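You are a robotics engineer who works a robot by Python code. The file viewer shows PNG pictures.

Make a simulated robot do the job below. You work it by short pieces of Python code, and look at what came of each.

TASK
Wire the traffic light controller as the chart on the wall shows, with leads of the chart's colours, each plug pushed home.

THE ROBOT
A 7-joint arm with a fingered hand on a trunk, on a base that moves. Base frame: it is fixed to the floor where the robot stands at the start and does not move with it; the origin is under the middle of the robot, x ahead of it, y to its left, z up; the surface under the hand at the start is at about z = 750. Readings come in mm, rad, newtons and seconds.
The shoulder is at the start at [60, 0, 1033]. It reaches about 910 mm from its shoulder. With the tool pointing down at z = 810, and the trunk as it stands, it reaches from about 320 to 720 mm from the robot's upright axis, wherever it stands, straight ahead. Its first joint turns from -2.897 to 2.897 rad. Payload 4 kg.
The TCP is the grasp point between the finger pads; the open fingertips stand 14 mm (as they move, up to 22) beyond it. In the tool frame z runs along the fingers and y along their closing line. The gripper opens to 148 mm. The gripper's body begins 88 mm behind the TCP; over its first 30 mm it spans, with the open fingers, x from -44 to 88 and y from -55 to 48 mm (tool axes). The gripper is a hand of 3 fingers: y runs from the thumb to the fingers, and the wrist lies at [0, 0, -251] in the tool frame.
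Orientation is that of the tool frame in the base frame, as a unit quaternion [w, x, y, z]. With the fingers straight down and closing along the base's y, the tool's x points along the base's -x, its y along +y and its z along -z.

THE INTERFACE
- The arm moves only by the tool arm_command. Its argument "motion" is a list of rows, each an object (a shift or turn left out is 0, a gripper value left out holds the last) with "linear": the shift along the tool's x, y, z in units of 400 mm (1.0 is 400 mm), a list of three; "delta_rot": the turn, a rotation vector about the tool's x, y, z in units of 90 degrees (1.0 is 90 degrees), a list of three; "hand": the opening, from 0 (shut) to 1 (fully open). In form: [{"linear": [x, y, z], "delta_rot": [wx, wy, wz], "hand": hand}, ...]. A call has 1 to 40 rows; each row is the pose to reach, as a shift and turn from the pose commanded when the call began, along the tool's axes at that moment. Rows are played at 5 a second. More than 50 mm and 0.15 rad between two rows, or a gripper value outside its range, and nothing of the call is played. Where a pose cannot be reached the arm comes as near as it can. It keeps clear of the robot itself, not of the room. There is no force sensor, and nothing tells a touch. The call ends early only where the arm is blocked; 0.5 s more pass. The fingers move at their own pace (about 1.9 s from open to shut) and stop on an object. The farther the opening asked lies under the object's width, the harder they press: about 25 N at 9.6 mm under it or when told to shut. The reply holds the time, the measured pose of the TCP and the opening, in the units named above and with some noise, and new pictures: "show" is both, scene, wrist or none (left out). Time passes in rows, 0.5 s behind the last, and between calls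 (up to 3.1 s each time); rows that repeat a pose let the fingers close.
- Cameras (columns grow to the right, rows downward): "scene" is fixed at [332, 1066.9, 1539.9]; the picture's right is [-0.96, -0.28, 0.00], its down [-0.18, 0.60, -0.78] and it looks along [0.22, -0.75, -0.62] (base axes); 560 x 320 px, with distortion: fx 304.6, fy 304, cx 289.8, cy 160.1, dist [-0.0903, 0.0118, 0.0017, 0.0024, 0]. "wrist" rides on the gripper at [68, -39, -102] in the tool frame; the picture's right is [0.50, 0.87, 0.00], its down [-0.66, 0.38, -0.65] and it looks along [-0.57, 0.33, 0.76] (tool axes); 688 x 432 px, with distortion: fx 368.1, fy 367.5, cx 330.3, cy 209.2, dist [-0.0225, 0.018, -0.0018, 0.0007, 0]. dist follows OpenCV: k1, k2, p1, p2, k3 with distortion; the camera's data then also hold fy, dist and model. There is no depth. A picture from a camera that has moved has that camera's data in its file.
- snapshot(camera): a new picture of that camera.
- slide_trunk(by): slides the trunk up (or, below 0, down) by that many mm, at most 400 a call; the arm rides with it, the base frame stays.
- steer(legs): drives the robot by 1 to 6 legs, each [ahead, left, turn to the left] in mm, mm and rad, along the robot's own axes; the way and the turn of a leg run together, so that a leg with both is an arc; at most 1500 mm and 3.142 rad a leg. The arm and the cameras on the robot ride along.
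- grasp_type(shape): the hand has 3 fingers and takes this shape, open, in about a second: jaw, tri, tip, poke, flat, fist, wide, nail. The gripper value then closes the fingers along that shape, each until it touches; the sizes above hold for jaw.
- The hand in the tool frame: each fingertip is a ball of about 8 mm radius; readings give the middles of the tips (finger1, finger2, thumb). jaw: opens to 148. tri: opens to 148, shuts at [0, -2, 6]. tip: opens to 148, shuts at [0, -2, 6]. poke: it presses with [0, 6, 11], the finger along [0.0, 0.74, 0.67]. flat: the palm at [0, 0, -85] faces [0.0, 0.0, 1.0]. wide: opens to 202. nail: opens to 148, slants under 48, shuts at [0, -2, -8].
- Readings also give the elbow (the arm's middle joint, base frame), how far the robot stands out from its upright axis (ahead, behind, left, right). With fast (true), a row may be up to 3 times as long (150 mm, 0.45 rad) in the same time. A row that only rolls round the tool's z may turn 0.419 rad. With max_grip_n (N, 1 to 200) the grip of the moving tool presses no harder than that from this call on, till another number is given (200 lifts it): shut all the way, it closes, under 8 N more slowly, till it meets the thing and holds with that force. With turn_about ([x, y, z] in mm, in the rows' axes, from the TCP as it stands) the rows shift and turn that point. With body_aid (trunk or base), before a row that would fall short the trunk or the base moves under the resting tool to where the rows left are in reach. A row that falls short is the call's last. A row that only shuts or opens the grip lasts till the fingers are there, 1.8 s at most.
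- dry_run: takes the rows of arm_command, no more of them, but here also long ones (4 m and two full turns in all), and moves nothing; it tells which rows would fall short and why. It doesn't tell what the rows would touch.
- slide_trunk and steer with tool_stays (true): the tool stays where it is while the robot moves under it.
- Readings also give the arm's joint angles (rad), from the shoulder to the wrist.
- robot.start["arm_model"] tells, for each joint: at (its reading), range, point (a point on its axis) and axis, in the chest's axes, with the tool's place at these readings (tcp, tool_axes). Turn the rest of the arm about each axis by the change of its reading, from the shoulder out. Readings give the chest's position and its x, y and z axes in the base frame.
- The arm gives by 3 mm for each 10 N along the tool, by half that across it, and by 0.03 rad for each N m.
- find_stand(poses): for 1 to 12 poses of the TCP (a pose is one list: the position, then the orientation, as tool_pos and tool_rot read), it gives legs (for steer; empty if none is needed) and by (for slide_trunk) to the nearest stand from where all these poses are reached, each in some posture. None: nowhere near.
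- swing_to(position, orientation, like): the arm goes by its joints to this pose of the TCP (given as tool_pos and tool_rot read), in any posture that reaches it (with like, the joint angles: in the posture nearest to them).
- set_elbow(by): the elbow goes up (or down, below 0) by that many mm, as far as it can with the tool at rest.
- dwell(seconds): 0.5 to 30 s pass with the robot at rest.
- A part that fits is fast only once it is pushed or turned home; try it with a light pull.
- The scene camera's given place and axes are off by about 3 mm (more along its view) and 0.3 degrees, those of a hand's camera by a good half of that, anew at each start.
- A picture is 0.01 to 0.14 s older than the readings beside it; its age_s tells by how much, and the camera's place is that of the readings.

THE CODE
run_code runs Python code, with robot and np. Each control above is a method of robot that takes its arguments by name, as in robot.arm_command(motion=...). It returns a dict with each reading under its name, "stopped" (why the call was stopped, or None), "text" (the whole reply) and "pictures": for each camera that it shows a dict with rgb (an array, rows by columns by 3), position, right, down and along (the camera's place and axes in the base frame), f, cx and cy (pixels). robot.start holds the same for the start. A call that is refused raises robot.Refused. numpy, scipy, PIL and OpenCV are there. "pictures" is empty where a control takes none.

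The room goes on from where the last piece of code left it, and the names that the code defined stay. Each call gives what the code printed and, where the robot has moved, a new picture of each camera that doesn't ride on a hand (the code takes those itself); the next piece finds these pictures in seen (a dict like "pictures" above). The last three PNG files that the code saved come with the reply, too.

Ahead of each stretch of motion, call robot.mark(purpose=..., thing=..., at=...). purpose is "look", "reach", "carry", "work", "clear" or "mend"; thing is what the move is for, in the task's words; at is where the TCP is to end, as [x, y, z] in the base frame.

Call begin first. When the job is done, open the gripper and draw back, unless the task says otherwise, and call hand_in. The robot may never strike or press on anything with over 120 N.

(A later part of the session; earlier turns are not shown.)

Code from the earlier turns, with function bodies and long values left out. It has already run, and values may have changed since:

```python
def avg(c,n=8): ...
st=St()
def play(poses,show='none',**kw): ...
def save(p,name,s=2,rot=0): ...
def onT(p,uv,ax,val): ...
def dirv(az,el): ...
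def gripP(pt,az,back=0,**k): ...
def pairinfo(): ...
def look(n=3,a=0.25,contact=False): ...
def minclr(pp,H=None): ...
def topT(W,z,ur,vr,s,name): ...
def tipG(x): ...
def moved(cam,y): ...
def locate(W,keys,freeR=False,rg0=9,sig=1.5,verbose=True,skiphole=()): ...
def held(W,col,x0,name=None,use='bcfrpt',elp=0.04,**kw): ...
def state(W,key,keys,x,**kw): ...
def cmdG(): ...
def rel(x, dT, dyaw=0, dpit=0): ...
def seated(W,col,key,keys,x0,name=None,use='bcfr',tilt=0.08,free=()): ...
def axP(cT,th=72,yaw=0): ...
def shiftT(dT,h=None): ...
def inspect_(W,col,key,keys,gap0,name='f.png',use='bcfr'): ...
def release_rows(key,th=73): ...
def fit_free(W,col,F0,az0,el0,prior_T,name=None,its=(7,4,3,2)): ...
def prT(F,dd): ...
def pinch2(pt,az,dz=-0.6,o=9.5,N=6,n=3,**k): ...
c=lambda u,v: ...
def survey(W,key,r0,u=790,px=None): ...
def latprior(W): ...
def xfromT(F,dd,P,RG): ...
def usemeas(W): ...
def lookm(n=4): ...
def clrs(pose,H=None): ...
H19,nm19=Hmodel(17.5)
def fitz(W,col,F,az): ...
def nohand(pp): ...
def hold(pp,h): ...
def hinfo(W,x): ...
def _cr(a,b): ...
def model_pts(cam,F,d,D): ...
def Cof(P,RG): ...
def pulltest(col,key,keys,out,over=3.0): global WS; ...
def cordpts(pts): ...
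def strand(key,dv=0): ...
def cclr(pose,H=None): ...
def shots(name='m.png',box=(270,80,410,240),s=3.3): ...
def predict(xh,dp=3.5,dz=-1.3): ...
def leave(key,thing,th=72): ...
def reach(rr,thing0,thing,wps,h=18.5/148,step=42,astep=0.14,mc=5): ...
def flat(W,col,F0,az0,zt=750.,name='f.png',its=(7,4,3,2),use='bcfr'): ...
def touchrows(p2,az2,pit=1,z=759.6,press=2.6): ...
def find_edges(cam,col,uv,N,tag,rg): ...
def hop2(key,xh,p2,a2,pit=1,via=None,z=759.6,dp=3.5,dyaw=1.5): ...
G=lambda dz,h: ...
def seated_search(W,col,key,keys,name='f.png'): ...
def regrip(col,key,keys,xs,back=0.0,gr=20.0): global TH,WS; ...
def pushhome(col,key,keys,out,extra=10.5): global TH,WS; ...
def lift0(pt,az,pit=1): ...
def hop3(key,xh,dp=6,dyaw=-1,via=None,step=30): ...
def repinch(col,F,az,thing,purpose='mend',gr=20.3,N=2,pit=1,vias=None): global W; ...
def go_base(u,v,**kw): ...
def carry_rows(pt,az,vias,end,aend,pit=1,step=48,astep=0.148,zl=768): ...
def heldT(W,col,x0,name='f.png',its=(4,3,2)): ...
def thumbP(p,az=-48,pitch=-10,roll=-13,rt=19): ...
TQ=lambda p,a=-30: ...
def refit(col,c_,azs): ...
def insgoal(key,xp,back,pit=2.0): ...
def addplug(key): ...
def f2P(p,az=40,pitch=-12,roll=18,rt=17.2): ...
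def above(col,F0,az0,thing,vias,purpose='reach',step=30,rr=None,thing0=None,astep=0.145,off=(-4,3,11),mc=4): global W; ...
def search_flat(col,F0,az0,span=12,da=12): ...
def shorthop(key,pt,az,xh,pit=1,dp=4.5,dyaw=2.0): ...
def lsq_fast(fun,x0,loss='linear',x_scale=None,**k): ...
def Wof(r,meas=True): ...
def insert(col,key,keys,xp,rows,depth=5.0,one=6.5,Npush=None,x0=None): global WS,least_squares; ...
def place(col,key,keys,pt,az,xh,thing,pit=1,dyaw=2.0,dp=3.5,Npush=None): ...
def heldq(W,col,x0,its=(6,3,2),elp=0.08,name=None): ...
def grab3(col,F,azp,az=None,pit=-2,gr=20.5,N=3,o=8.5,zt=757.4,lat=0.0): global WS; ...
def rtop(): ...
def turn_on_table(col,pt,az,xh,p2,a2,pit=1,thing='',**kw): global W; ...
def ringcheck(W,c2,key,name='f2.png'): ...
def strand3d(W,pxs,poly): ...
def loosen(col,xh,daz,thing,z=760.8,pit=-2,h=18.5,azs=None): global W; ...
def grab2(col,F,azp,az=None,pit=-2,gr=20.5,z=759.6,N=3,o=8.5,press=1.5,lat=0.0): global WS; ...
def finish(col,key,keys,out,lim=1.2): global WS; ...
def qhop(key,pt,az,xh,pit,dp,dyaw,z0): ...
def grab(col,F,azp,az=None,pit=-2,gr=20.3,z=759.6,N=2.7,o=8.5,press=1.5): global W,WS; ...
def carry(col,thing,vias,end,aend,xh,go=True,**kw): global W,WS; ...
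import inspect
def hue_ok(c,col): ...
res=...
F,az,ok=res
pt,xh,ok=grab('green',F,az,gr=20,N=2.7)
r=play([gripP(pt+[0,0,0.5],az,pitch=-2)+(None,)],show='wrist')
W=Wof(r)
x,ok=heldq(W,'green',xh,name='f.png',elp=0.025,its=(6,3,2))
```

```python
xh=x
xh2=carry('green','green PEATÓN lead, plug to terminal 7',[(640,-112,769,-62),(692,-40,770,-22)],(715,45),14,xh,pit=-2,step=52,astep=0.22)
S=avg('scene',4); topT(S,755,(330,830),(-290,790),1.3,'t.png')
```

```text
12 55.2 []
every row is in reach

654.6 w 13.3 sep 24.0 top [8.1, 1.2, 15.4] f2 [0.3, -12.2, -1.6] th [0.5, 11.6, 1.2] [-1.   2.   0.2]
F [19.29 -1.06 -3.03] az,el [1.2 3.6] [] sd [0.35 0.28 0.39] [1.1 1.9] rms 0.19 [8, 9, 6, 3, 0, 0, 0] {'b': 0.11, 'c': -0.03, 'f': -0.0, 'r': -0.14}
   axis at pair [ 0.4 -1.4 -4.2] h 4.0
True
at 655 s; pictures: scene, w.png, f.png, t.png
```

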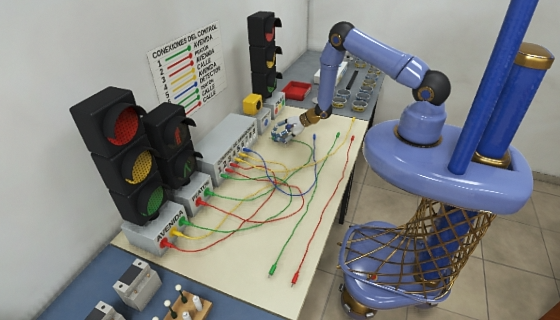

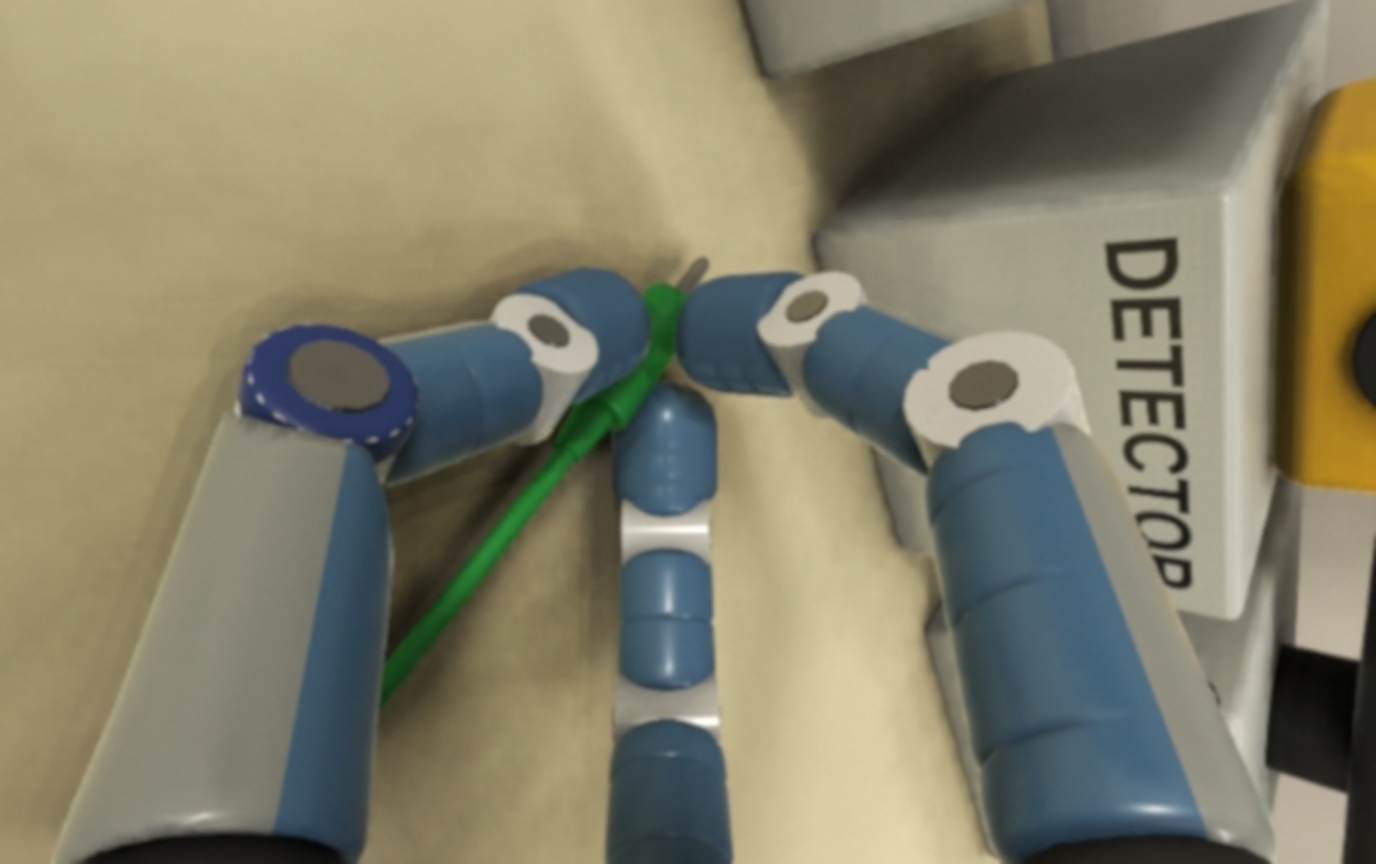

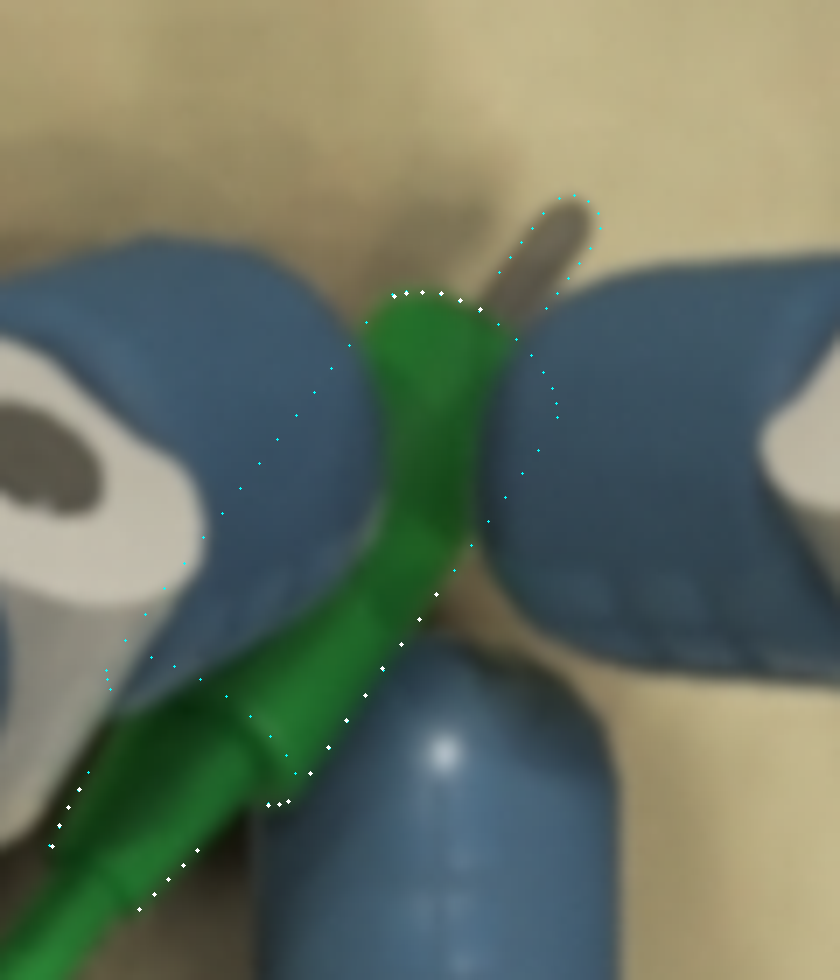

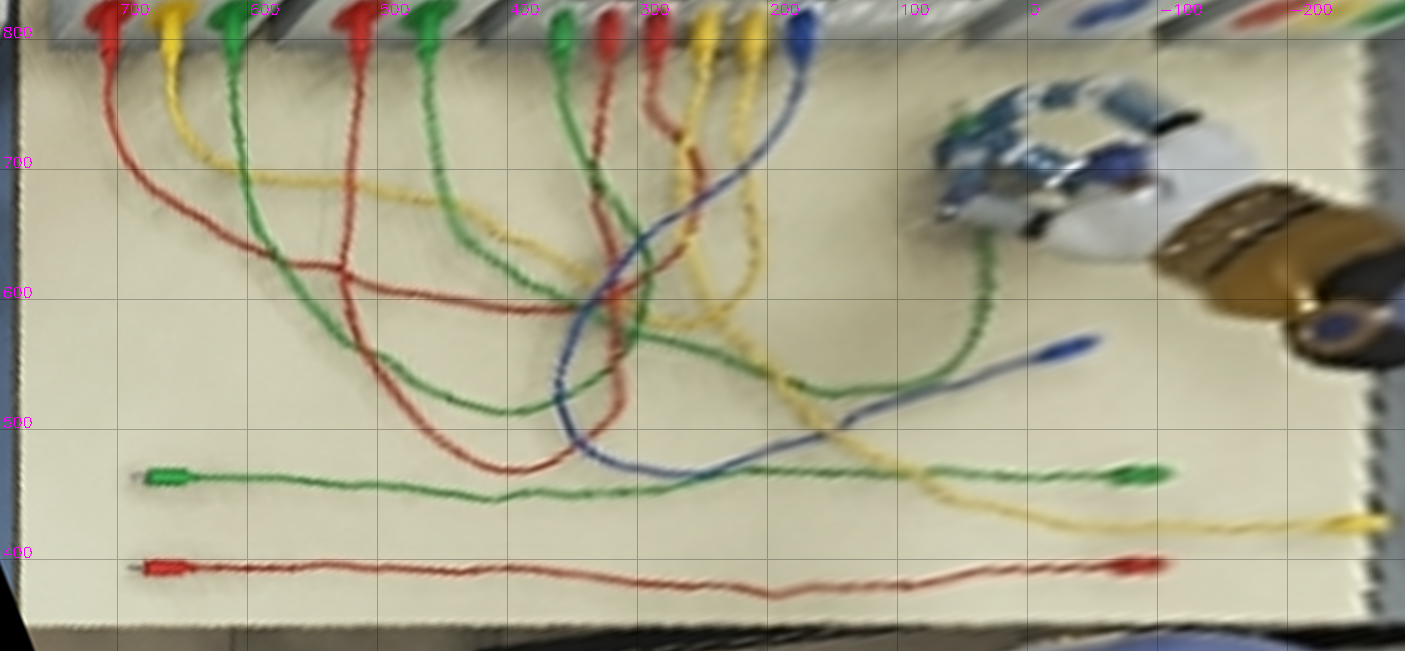

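```python
pt=np.array([715,45,760.3]); az=14; xh=xh2; PYAW=4
out=place('green',7,[7],pt,az,xh,'green PEATÓN lead, plug to terminal 7',pit=-2,dyaw=1.5,dp=2.0)
```

```text
7 clr 11.1 turn 12.9 dist 135 [{}, {}, {}, {}, {}, {6: (11.4, 'th')}, {6: (9.6, 'th')}] every row is in reach

656.4 w 13.4 sep 23.7 top [8.1, 1.2, 15.4] f2 [-0.5, -12.2, 1.3] th [0.5, 11.6, 1.2]
F [19.87 -1.13 -3.15] az,el [1.8 5.7] [] sd [0.29 0.25 0.4 ] [1.1 1.7] rms 0.26 [9, 8, 6, 3, 0, 0, 0] {'b': 0.19, 'c': 0.03, 'f': -0.02, 'r': -0.32}
   axis at pair [-0.  -1.8 -5.1] h 6.4
holes [7] rings {7: 30} shift [-0.48  0.24 -0.45] rot [ 0.6  0.3 -0.1] [] rms 1.22
tip rel socket [-6.42  1.03 -1.9 ] plug yaw,pitch [3.2 1.1]
drift [ 0.1 -0.1]
657.5 w 12.8 sep 20.3 top [8.3, -0.5, 15.3] f2 [1.1, -9.9, 1.6] th [0.2, 10.4, 0.8]
start 0.0 (10, 0, -6)
holes [] rings {7: 23} shift [-0.18  0.7  -0.7 ] rot [ 1.3  0.5 -0.7] [] rms 0.29
F [19.18  1.13 -4.54] az,el [-3.5  4.6] [] sd [5.97 1.69 1.67] [9.5 9.2] rms nan [0, 0, 0, 0, 0, 0, 0] {}
GAP 9.97 yaw,pitch [-2.1 -0. ] pair mid - axis [-0.  -2.1  7.2] pair rel socket [-28.   -1.    7.2]
lag [-0.9   0.41 -0.52]
at 658 s; pictures: scene, m.png, w.png, f.png
```

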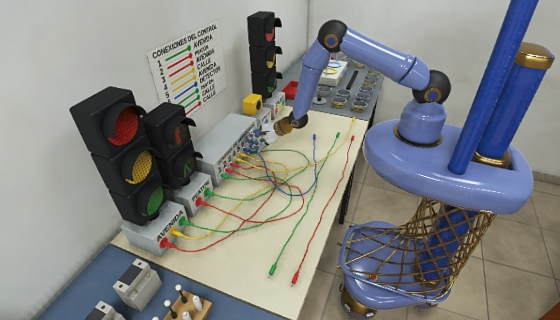

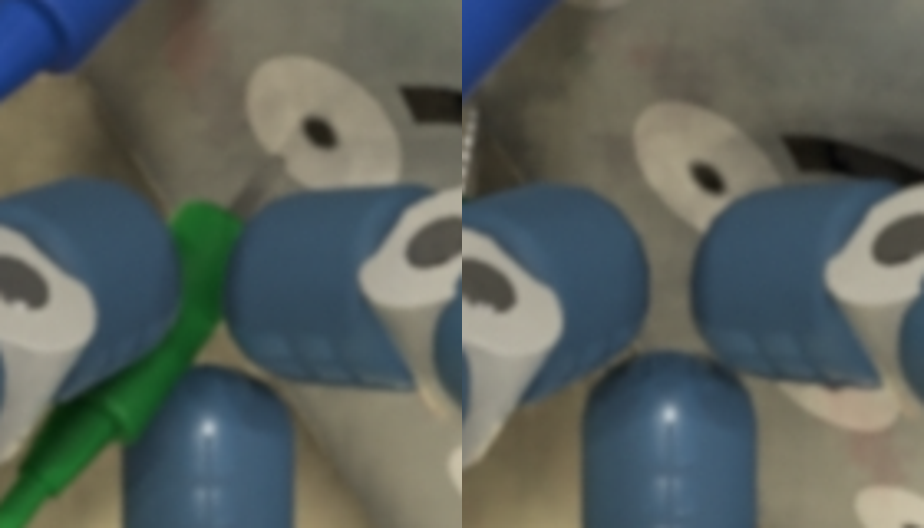

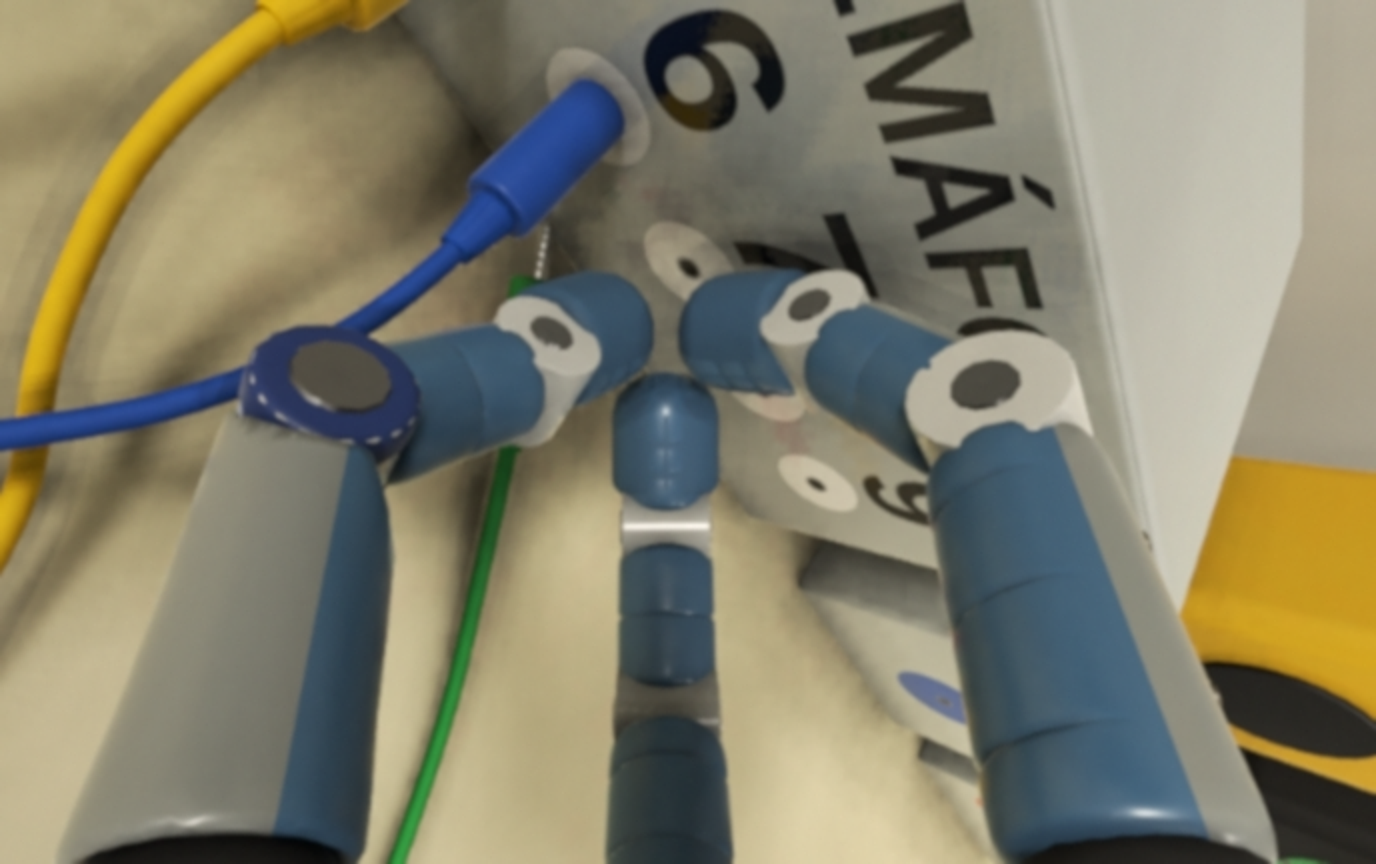

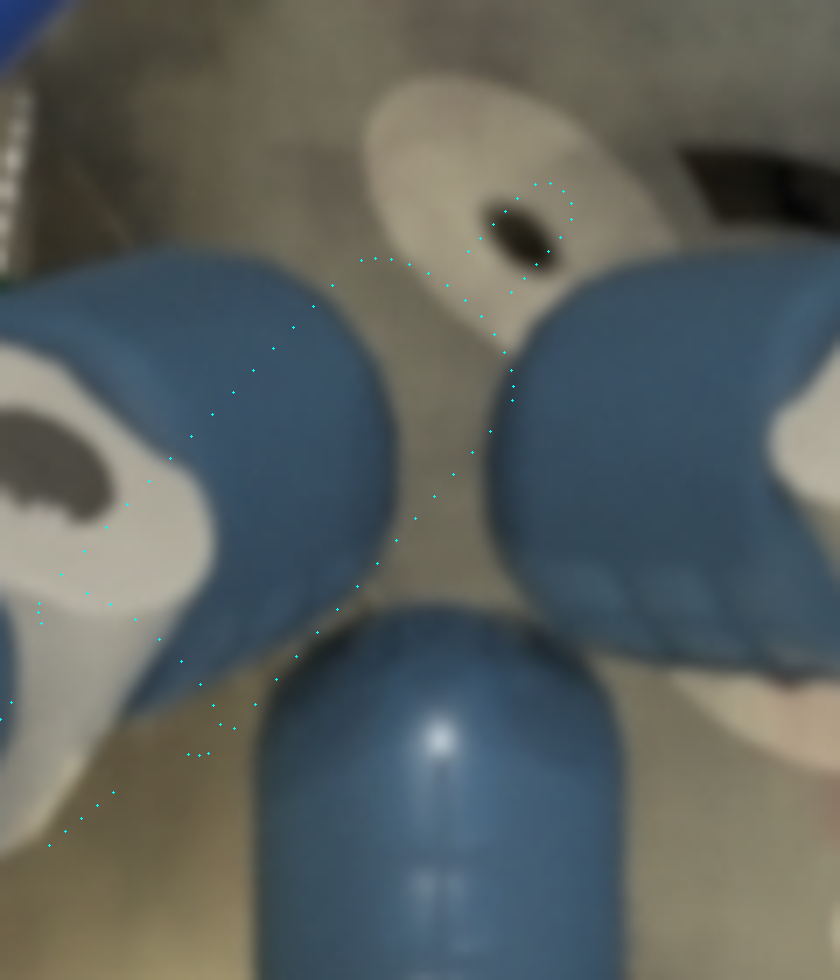

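```python
W=look(3); save(W,'w.png',2)
print(onT(W,[(272,113),(262,140),(253,228),(236,320),(202,428)],2,755).round(1))
S=avg('scene',4); topT(S,755,(330,830),(-290,790),1.3,'t.png')
```

```text
[[787.9 191.  755. ]
 [775.8 185.6 755. ]
 [745.7 160.4 755. ]
 [711.2 136.7 755. ]
 [668.2 115.6 755. ]]
at 658 s; pictures: w.png, t.png
```

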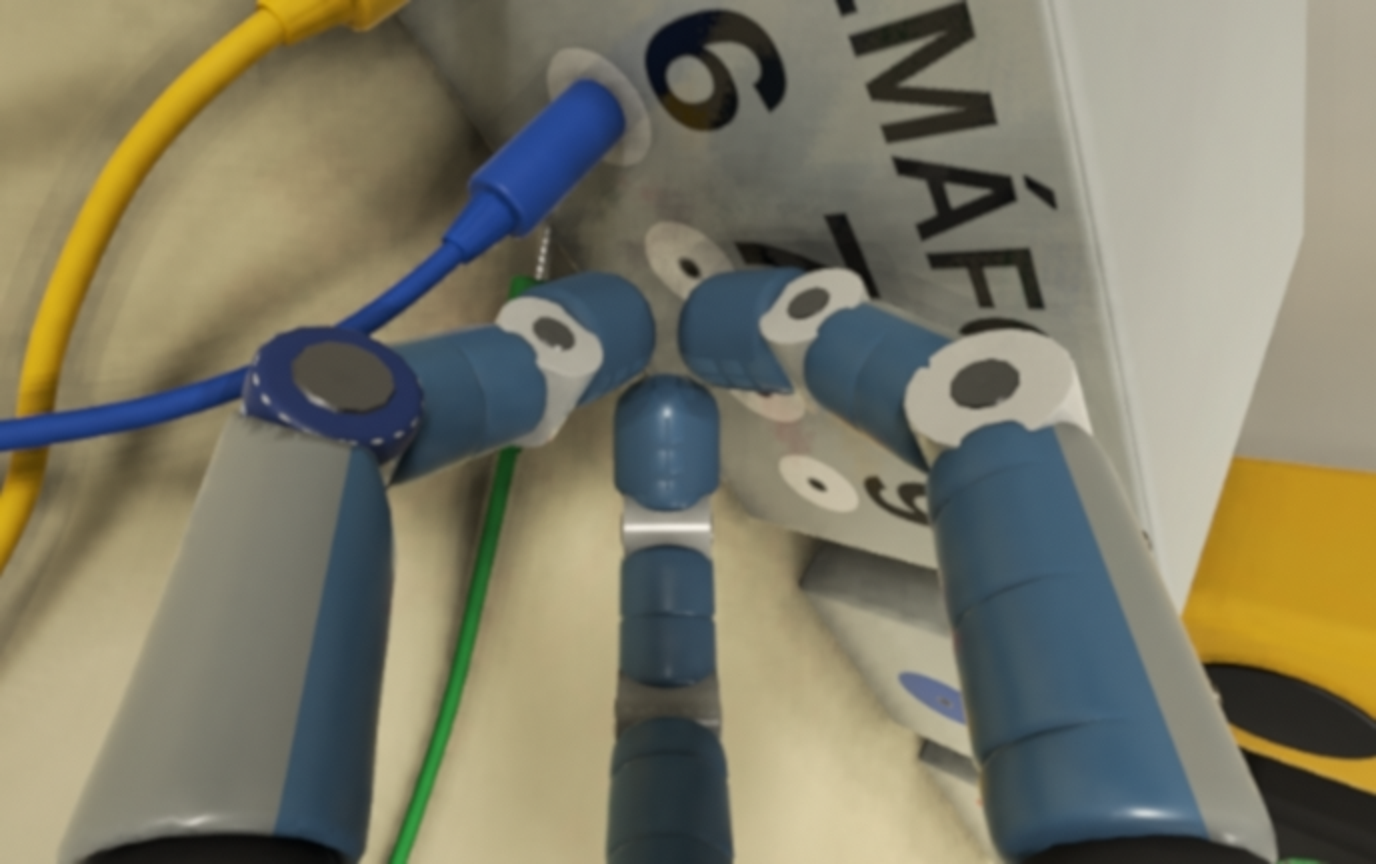

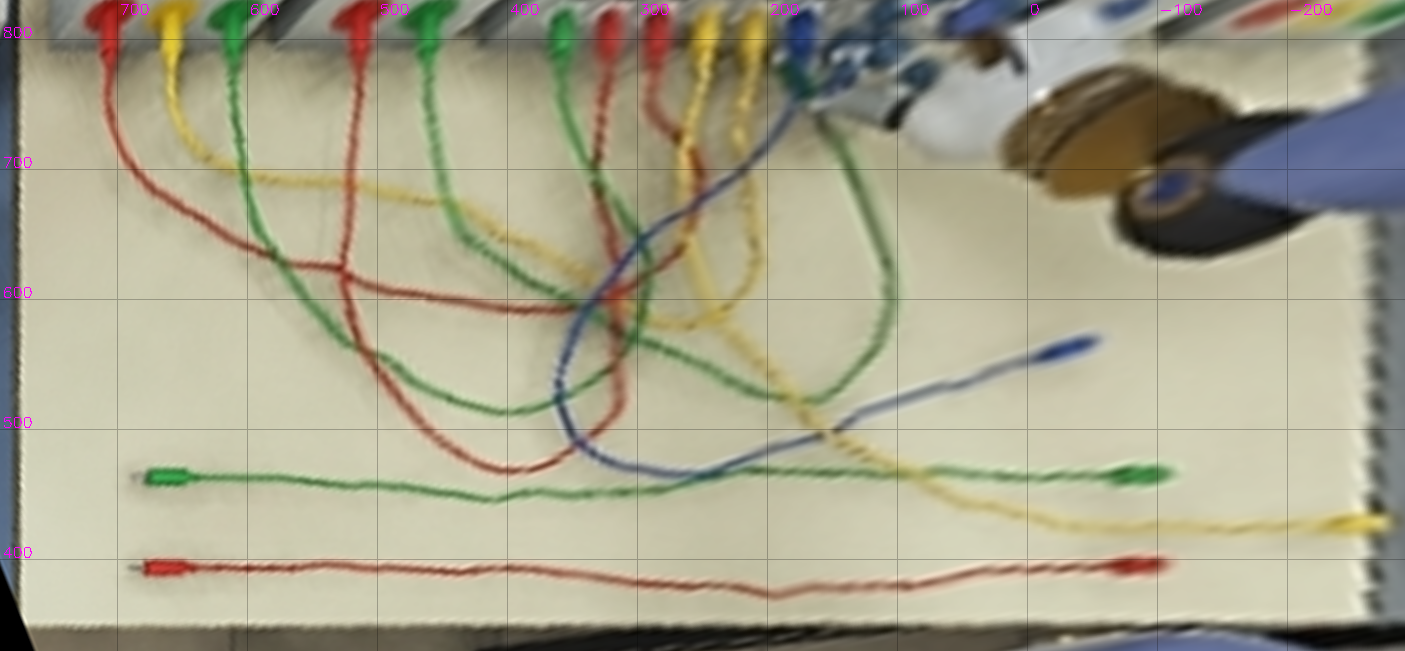

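```python
F0=np.array([776.8,183.2,756.]); az0=36
d=dirv(np.radians(az0),0); l=np.array([-d[1],d[0],0]); pt_=F0-20.5*d; pt_[2]=759.6
for a in (36,32,28):
    for dz,b,s_ in ((0,0,0),(5,0,0),(12,4,3),(16,8,5)):
        g=gripP(pt_+[0,0,dz]-b*d+s_*l,a,pitch=-2); print(a,dz,minclr([g],H19),cclr(g),clrs(g,H19) if False else '')
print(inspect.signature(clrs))
print(cmdG()[0])
```

```text
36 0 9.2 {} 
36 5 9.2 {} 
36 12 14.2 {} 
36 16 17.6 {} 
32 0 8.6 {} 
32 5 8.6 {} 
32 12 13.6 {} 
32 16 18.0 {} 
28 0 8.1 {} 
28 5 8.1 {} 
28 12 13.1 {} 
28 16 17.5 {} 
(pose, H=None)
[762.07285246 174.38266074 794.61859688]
at 658 s; pictures: none, as the robot has not moved
```

```python
res=above('green',F0,36,'green PEATÓN lead, fallen plug',[gripP([754,168,784],18,pitch=1)],purpose='mend',step=14,off=(-5,4,12))
print(res)
```

```text
6 clr 5.8 [{6: (7.8, 'th')}, {6: (11.8, 'th')}] every row is in reach

t 659.2 pos [765.1, 105.8, 778.7] err [-0.5 -0.6 -2. ] rerr [-0.002 -0.001  0.002] w 19.8 tips [[14.7, 9.2, 6.0], [-14.6, 9.3, 5.8], [0.1, -17.3, 5.8]] q [0.223, 1.223, 0.049, 1.67, -0.979, -0.805, 1.257] base [101.7, 124.4, -0.091]
[ 0.1 -0.5 -0.7]
start 26.6 [776.8 183.2 756. ] 36
green F [779.1 183.8 756.1] az 34.7 rms 0.5 [15, 10, 13, 3, 0, 0, 0]
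(array([779.10030736, 183.75047928, 756.09033672]), np.float64(34.663216285209614), True)
at 659 s; pictures: scene, w.png, f.png
```

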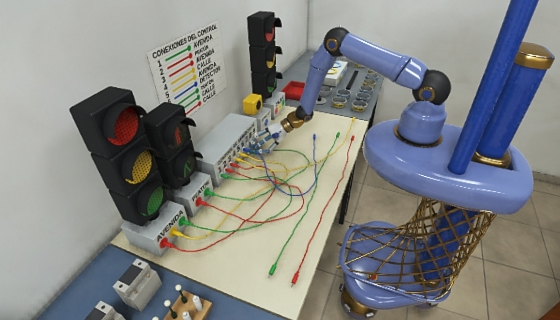

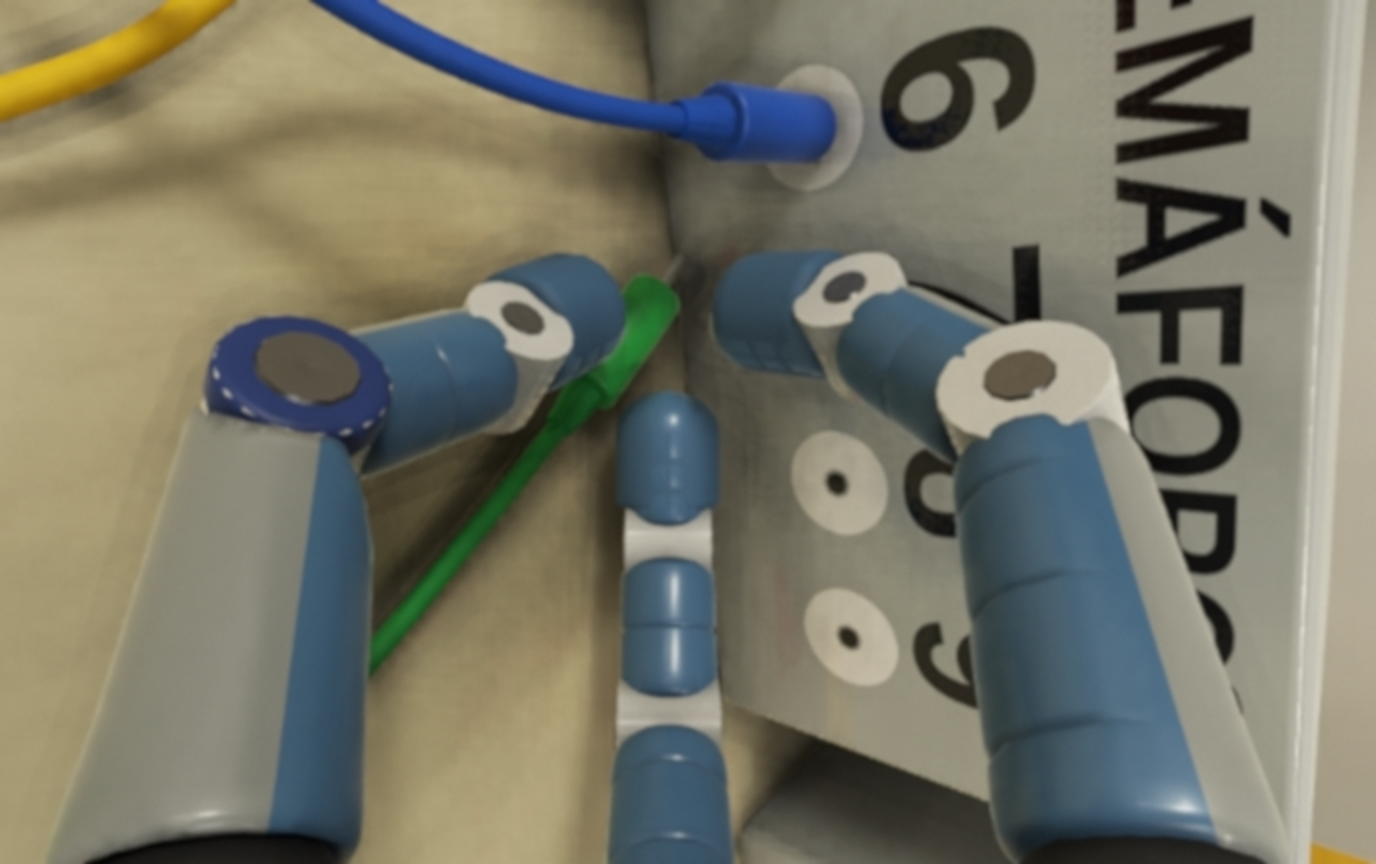

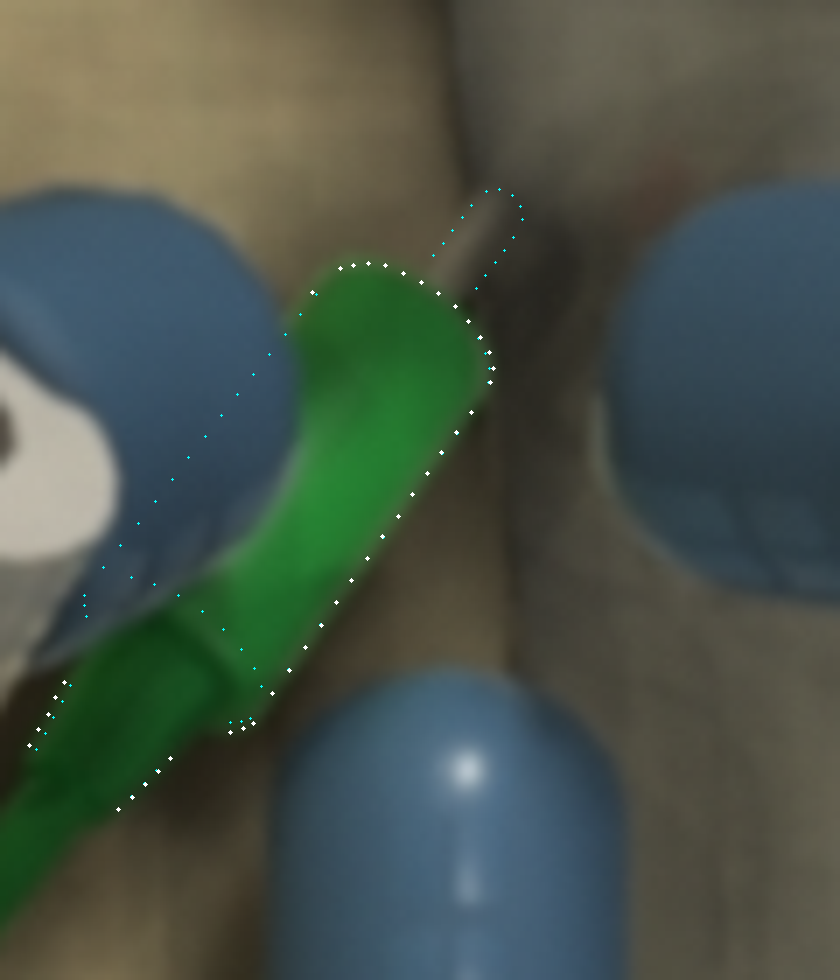

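```python
F,az,ok=res
robot.mark(purpose='mend',thing='green PEATÓN lead, fallen plug',at=gripP([762,172,759.6],az,pitch=-2)[0].round(0).tolist())
pt,xh,ok=grab('green',F,az,gr=20.6,N=3.1)
print(ok); PYAW=4; _=qhop(7,pt,az,xh,-2,2.5,1.5,cmdG()[0][2])
```

```text
down 660.1 w 19.9 sep 29.9 top [14.2, -0.6, 20.1] f2 [-0.2, -15.4, -0.8] th [-1.6, 14.5, -0.3]
shut 661.4 w 11.7 sep 22.6 top [7.6, 0.7, 13.6] f2 [1.2, -12.4, 1.4] th [1.1, 10.2, 0.5] [-1.6  0.1  0.5] [ 8.3 13.5 12. ]
F [20.81 -0.82 -1.36] az,el [2.7 1.9] [] sd [0.29 0.23 0.36] [0.7 1. ] rms 0.23 [7, 10, 6, 3, 0, 0, 0] {'b': 0.03, 'c': -0.12, 'f': 0.01, 'r': 0.03}
   axis at pair [ 1.1 -1.7 -2. ] h 3.0
True
5 clr 11.0 turn 34.9 dist 14 [{}, {}, {6: (10.2, 'th')}, {6: (7.9, 'th')}, {6: (7.8, 'th')}] every row is in reach
at 661 s; pictures: scene, f.png, w.png
```

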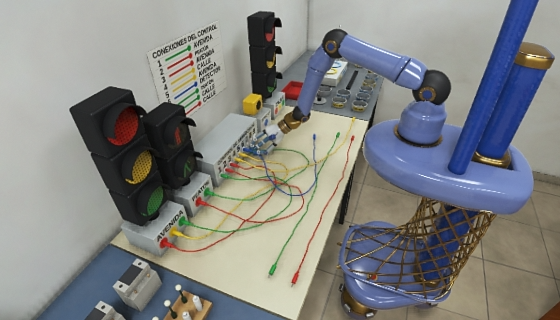

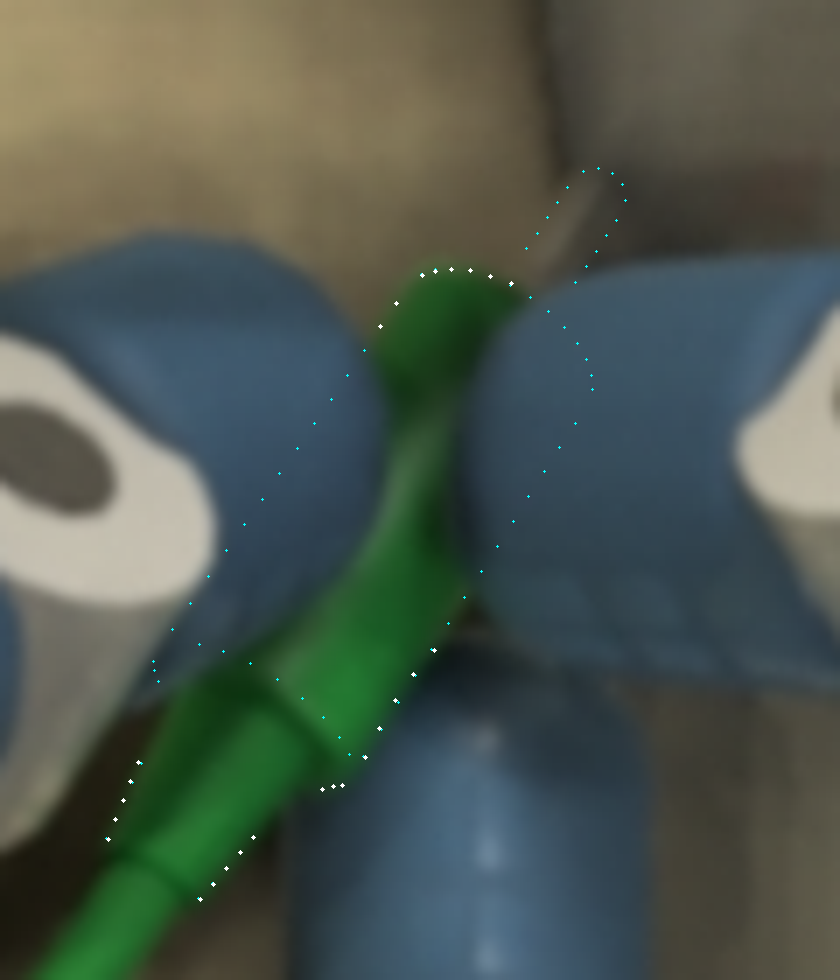

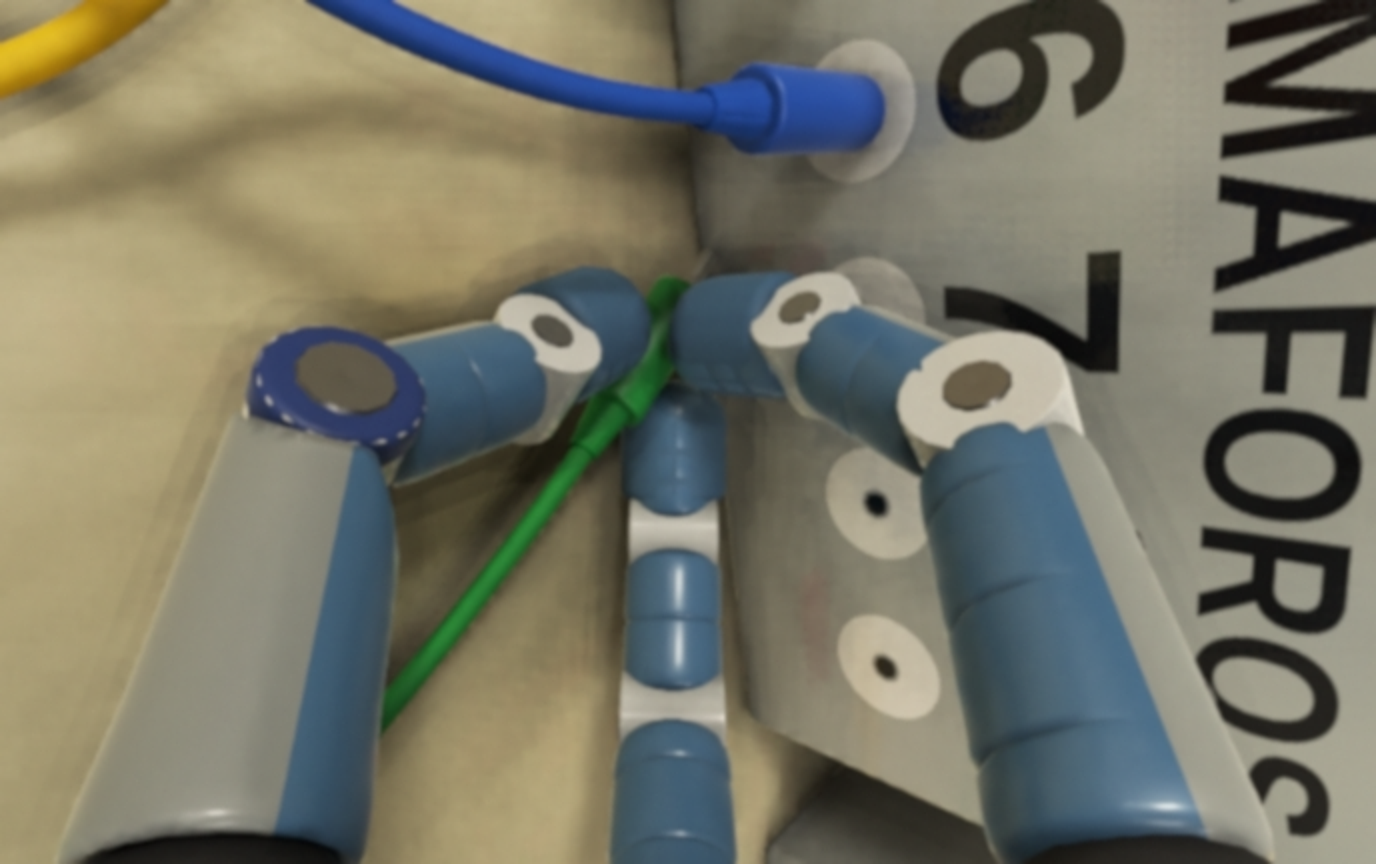

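```python
PYAW=4
out=place('green',7,[7],pt,az,xh,'green PEATÓN lead, plug to terminal 7',pit=-2,dyaw=1.5,dp=2.5)
```

```text
5 clr 11.0 turn 34.9 dist 14 [{}, {}, {6: (10.2, 'th')}, {6: (7.9, 'th')}, {6: (7.8, 'th')}] every row is in reach

662.9 w 11.6 sep 23.3 top [7.6, 0.7, 13.6] f2 [-0.3, -11.8, 0.9] th [0.4, 11.4, 0.5]
F [21.84 -1.75 -2.7 ] az,el [0.3 2.6] [] sd [0.29 0.22 0.34] [0.8 1.3] rms 0.21 [8, 10, 6, 3, 0, 0, 0] {'b': 0.17, 'c': 0.01, 'f': 0.03, 'r': -0.12}
   axis at pair [ 0.1 -1.9 -3.7] h 4.4
holes [7] rings {7: 35} shift [ 0.05 -0.42 -0.99] rot [0.2 0.4 2.3] [] rms 0.76
tip rel socket [-6.13 -1.5  -2.98] plug yaw,pitch [ 0.  -0.9]
drift [-0.2 -0.5]
664.2 w 11.9 sep 23.3 top [7.6, 0.7, 13.6] f2 [-0.3, -11.8, 0.9] th [0.4, 11.4, 0.5]
start 23.4 (10, 0, 0)
holes [] rings {7: 19} shift [-0.34  0.64 -0.92] rot [1.3 1.1 0.9] [] rms 0.36
F [21.03 -1.8  -3.23] az,el [0.9 4.6] [] sd [0.47 0.24 0.31] [1.3 1.9] rms 0.25 [8, 9, 6, 3, 0, 0, 0] {'b': 0.13, 'c': -0.04, 'f': -0.05, 'r': -0.39}
GAP 10.30 yaw,pitch [0.6 1.1] pair mid - axis [-0.   1.9  5.6] pair rel socket [-31.    1.6   5. ]
lag [-1.29  0.42 -1.61]
at 664 s; pictures: scene, m.png, w.png, f.png
```

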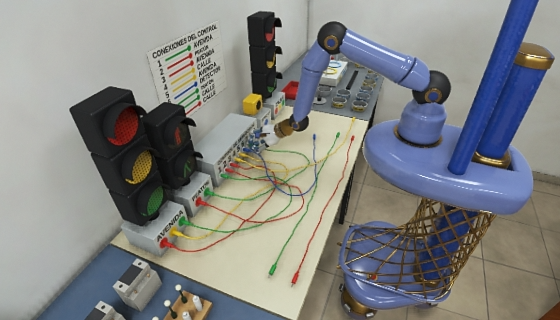

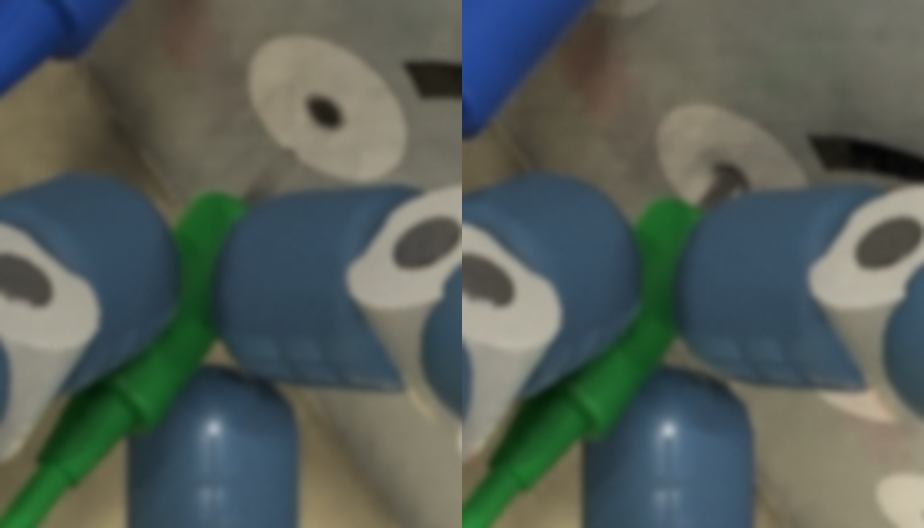

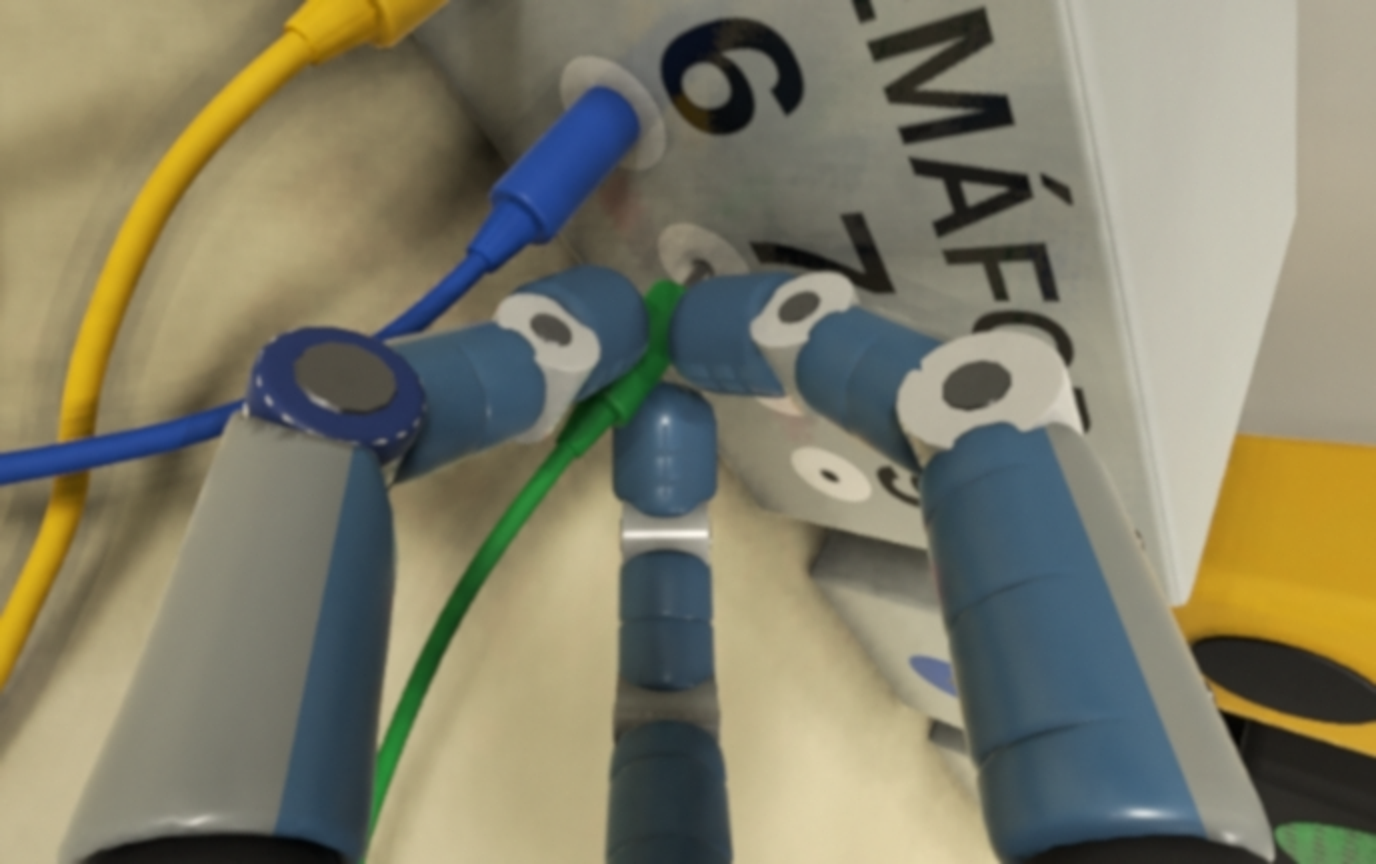

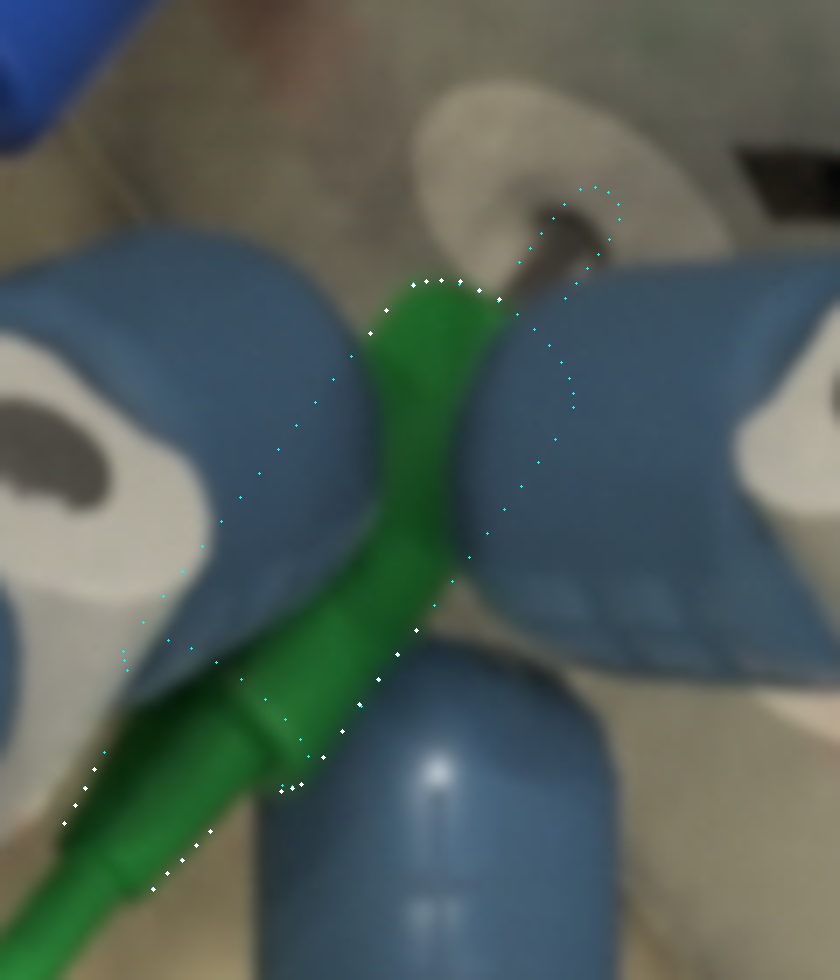

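```python
YB=3; robot.mark(purpose='work',thing='green PEATÓN lead, plug at terminal 7',at=st.p.round(0).tolist())
out=regrip('green',7,[7,9],out[0])
```

```text
665.4 w 22.2 sep 32.2 top [13.2, -0.6, 20.7] f2 [-1.7, -15.5, -1.9] th [-0.5, 16.8, -2.7]
holes [9] rings {7: 13, 9: 36} shift [-0.4  -0.18 -0.96] rot [ 1.6 -0.9 -0.1] [] rms 0.36
F [19.94 -2.17 -4.62] az,el [1.2 7.4] [] sd [0.31 0.16 0.21] [0.8 1.3] rms 0.26 [20, 10, 13, 5, 0, 0, 0] {'b': 0.12, 'c': -0.02, 'f': -0.0, 'r': -0.2}
GAP 10.95 yaw,pitch [1.  4.1] pair mid - axis [0.  3.2 5.1] pair rel socket [-31.8   2.7   2.7]
off [-0.79  0.72 -0.98]
668.1 w 10.5 sep 17.8 top [10.9, -1.2, 16.8] f2 [1.2, -8.4, 1.4] th [0.1, 9.4, 2.1]
holes [9] rings {7: 11, 9: 32} shift [ 0.15 -0.13 -1.13] rot [0.2 0.1 0.5] [] rms 0.28
F [23.67 -1.67  1.23] az,el [ -0.5 -16.2] [] sd [0.51 0.26 0.43] [1.1 1. ] rms 0.21 [7, 10, 8, 4, 0, 0, 0] {'b': -0.17, 'c': -0.11, 'f': -0.07, 'r': -0.18}
GAP 11.41 yaw,pitch [3.3 4. ] pair mid - axis [-0.   1.9 -6.1] pair rel socket [-33.3   0.1  -8.2]
C rel socket [-31.05  -0.22  -3.15] lag [-0.73  0.81 -0.42]
at 668 s; pictures: scene, f.png
```

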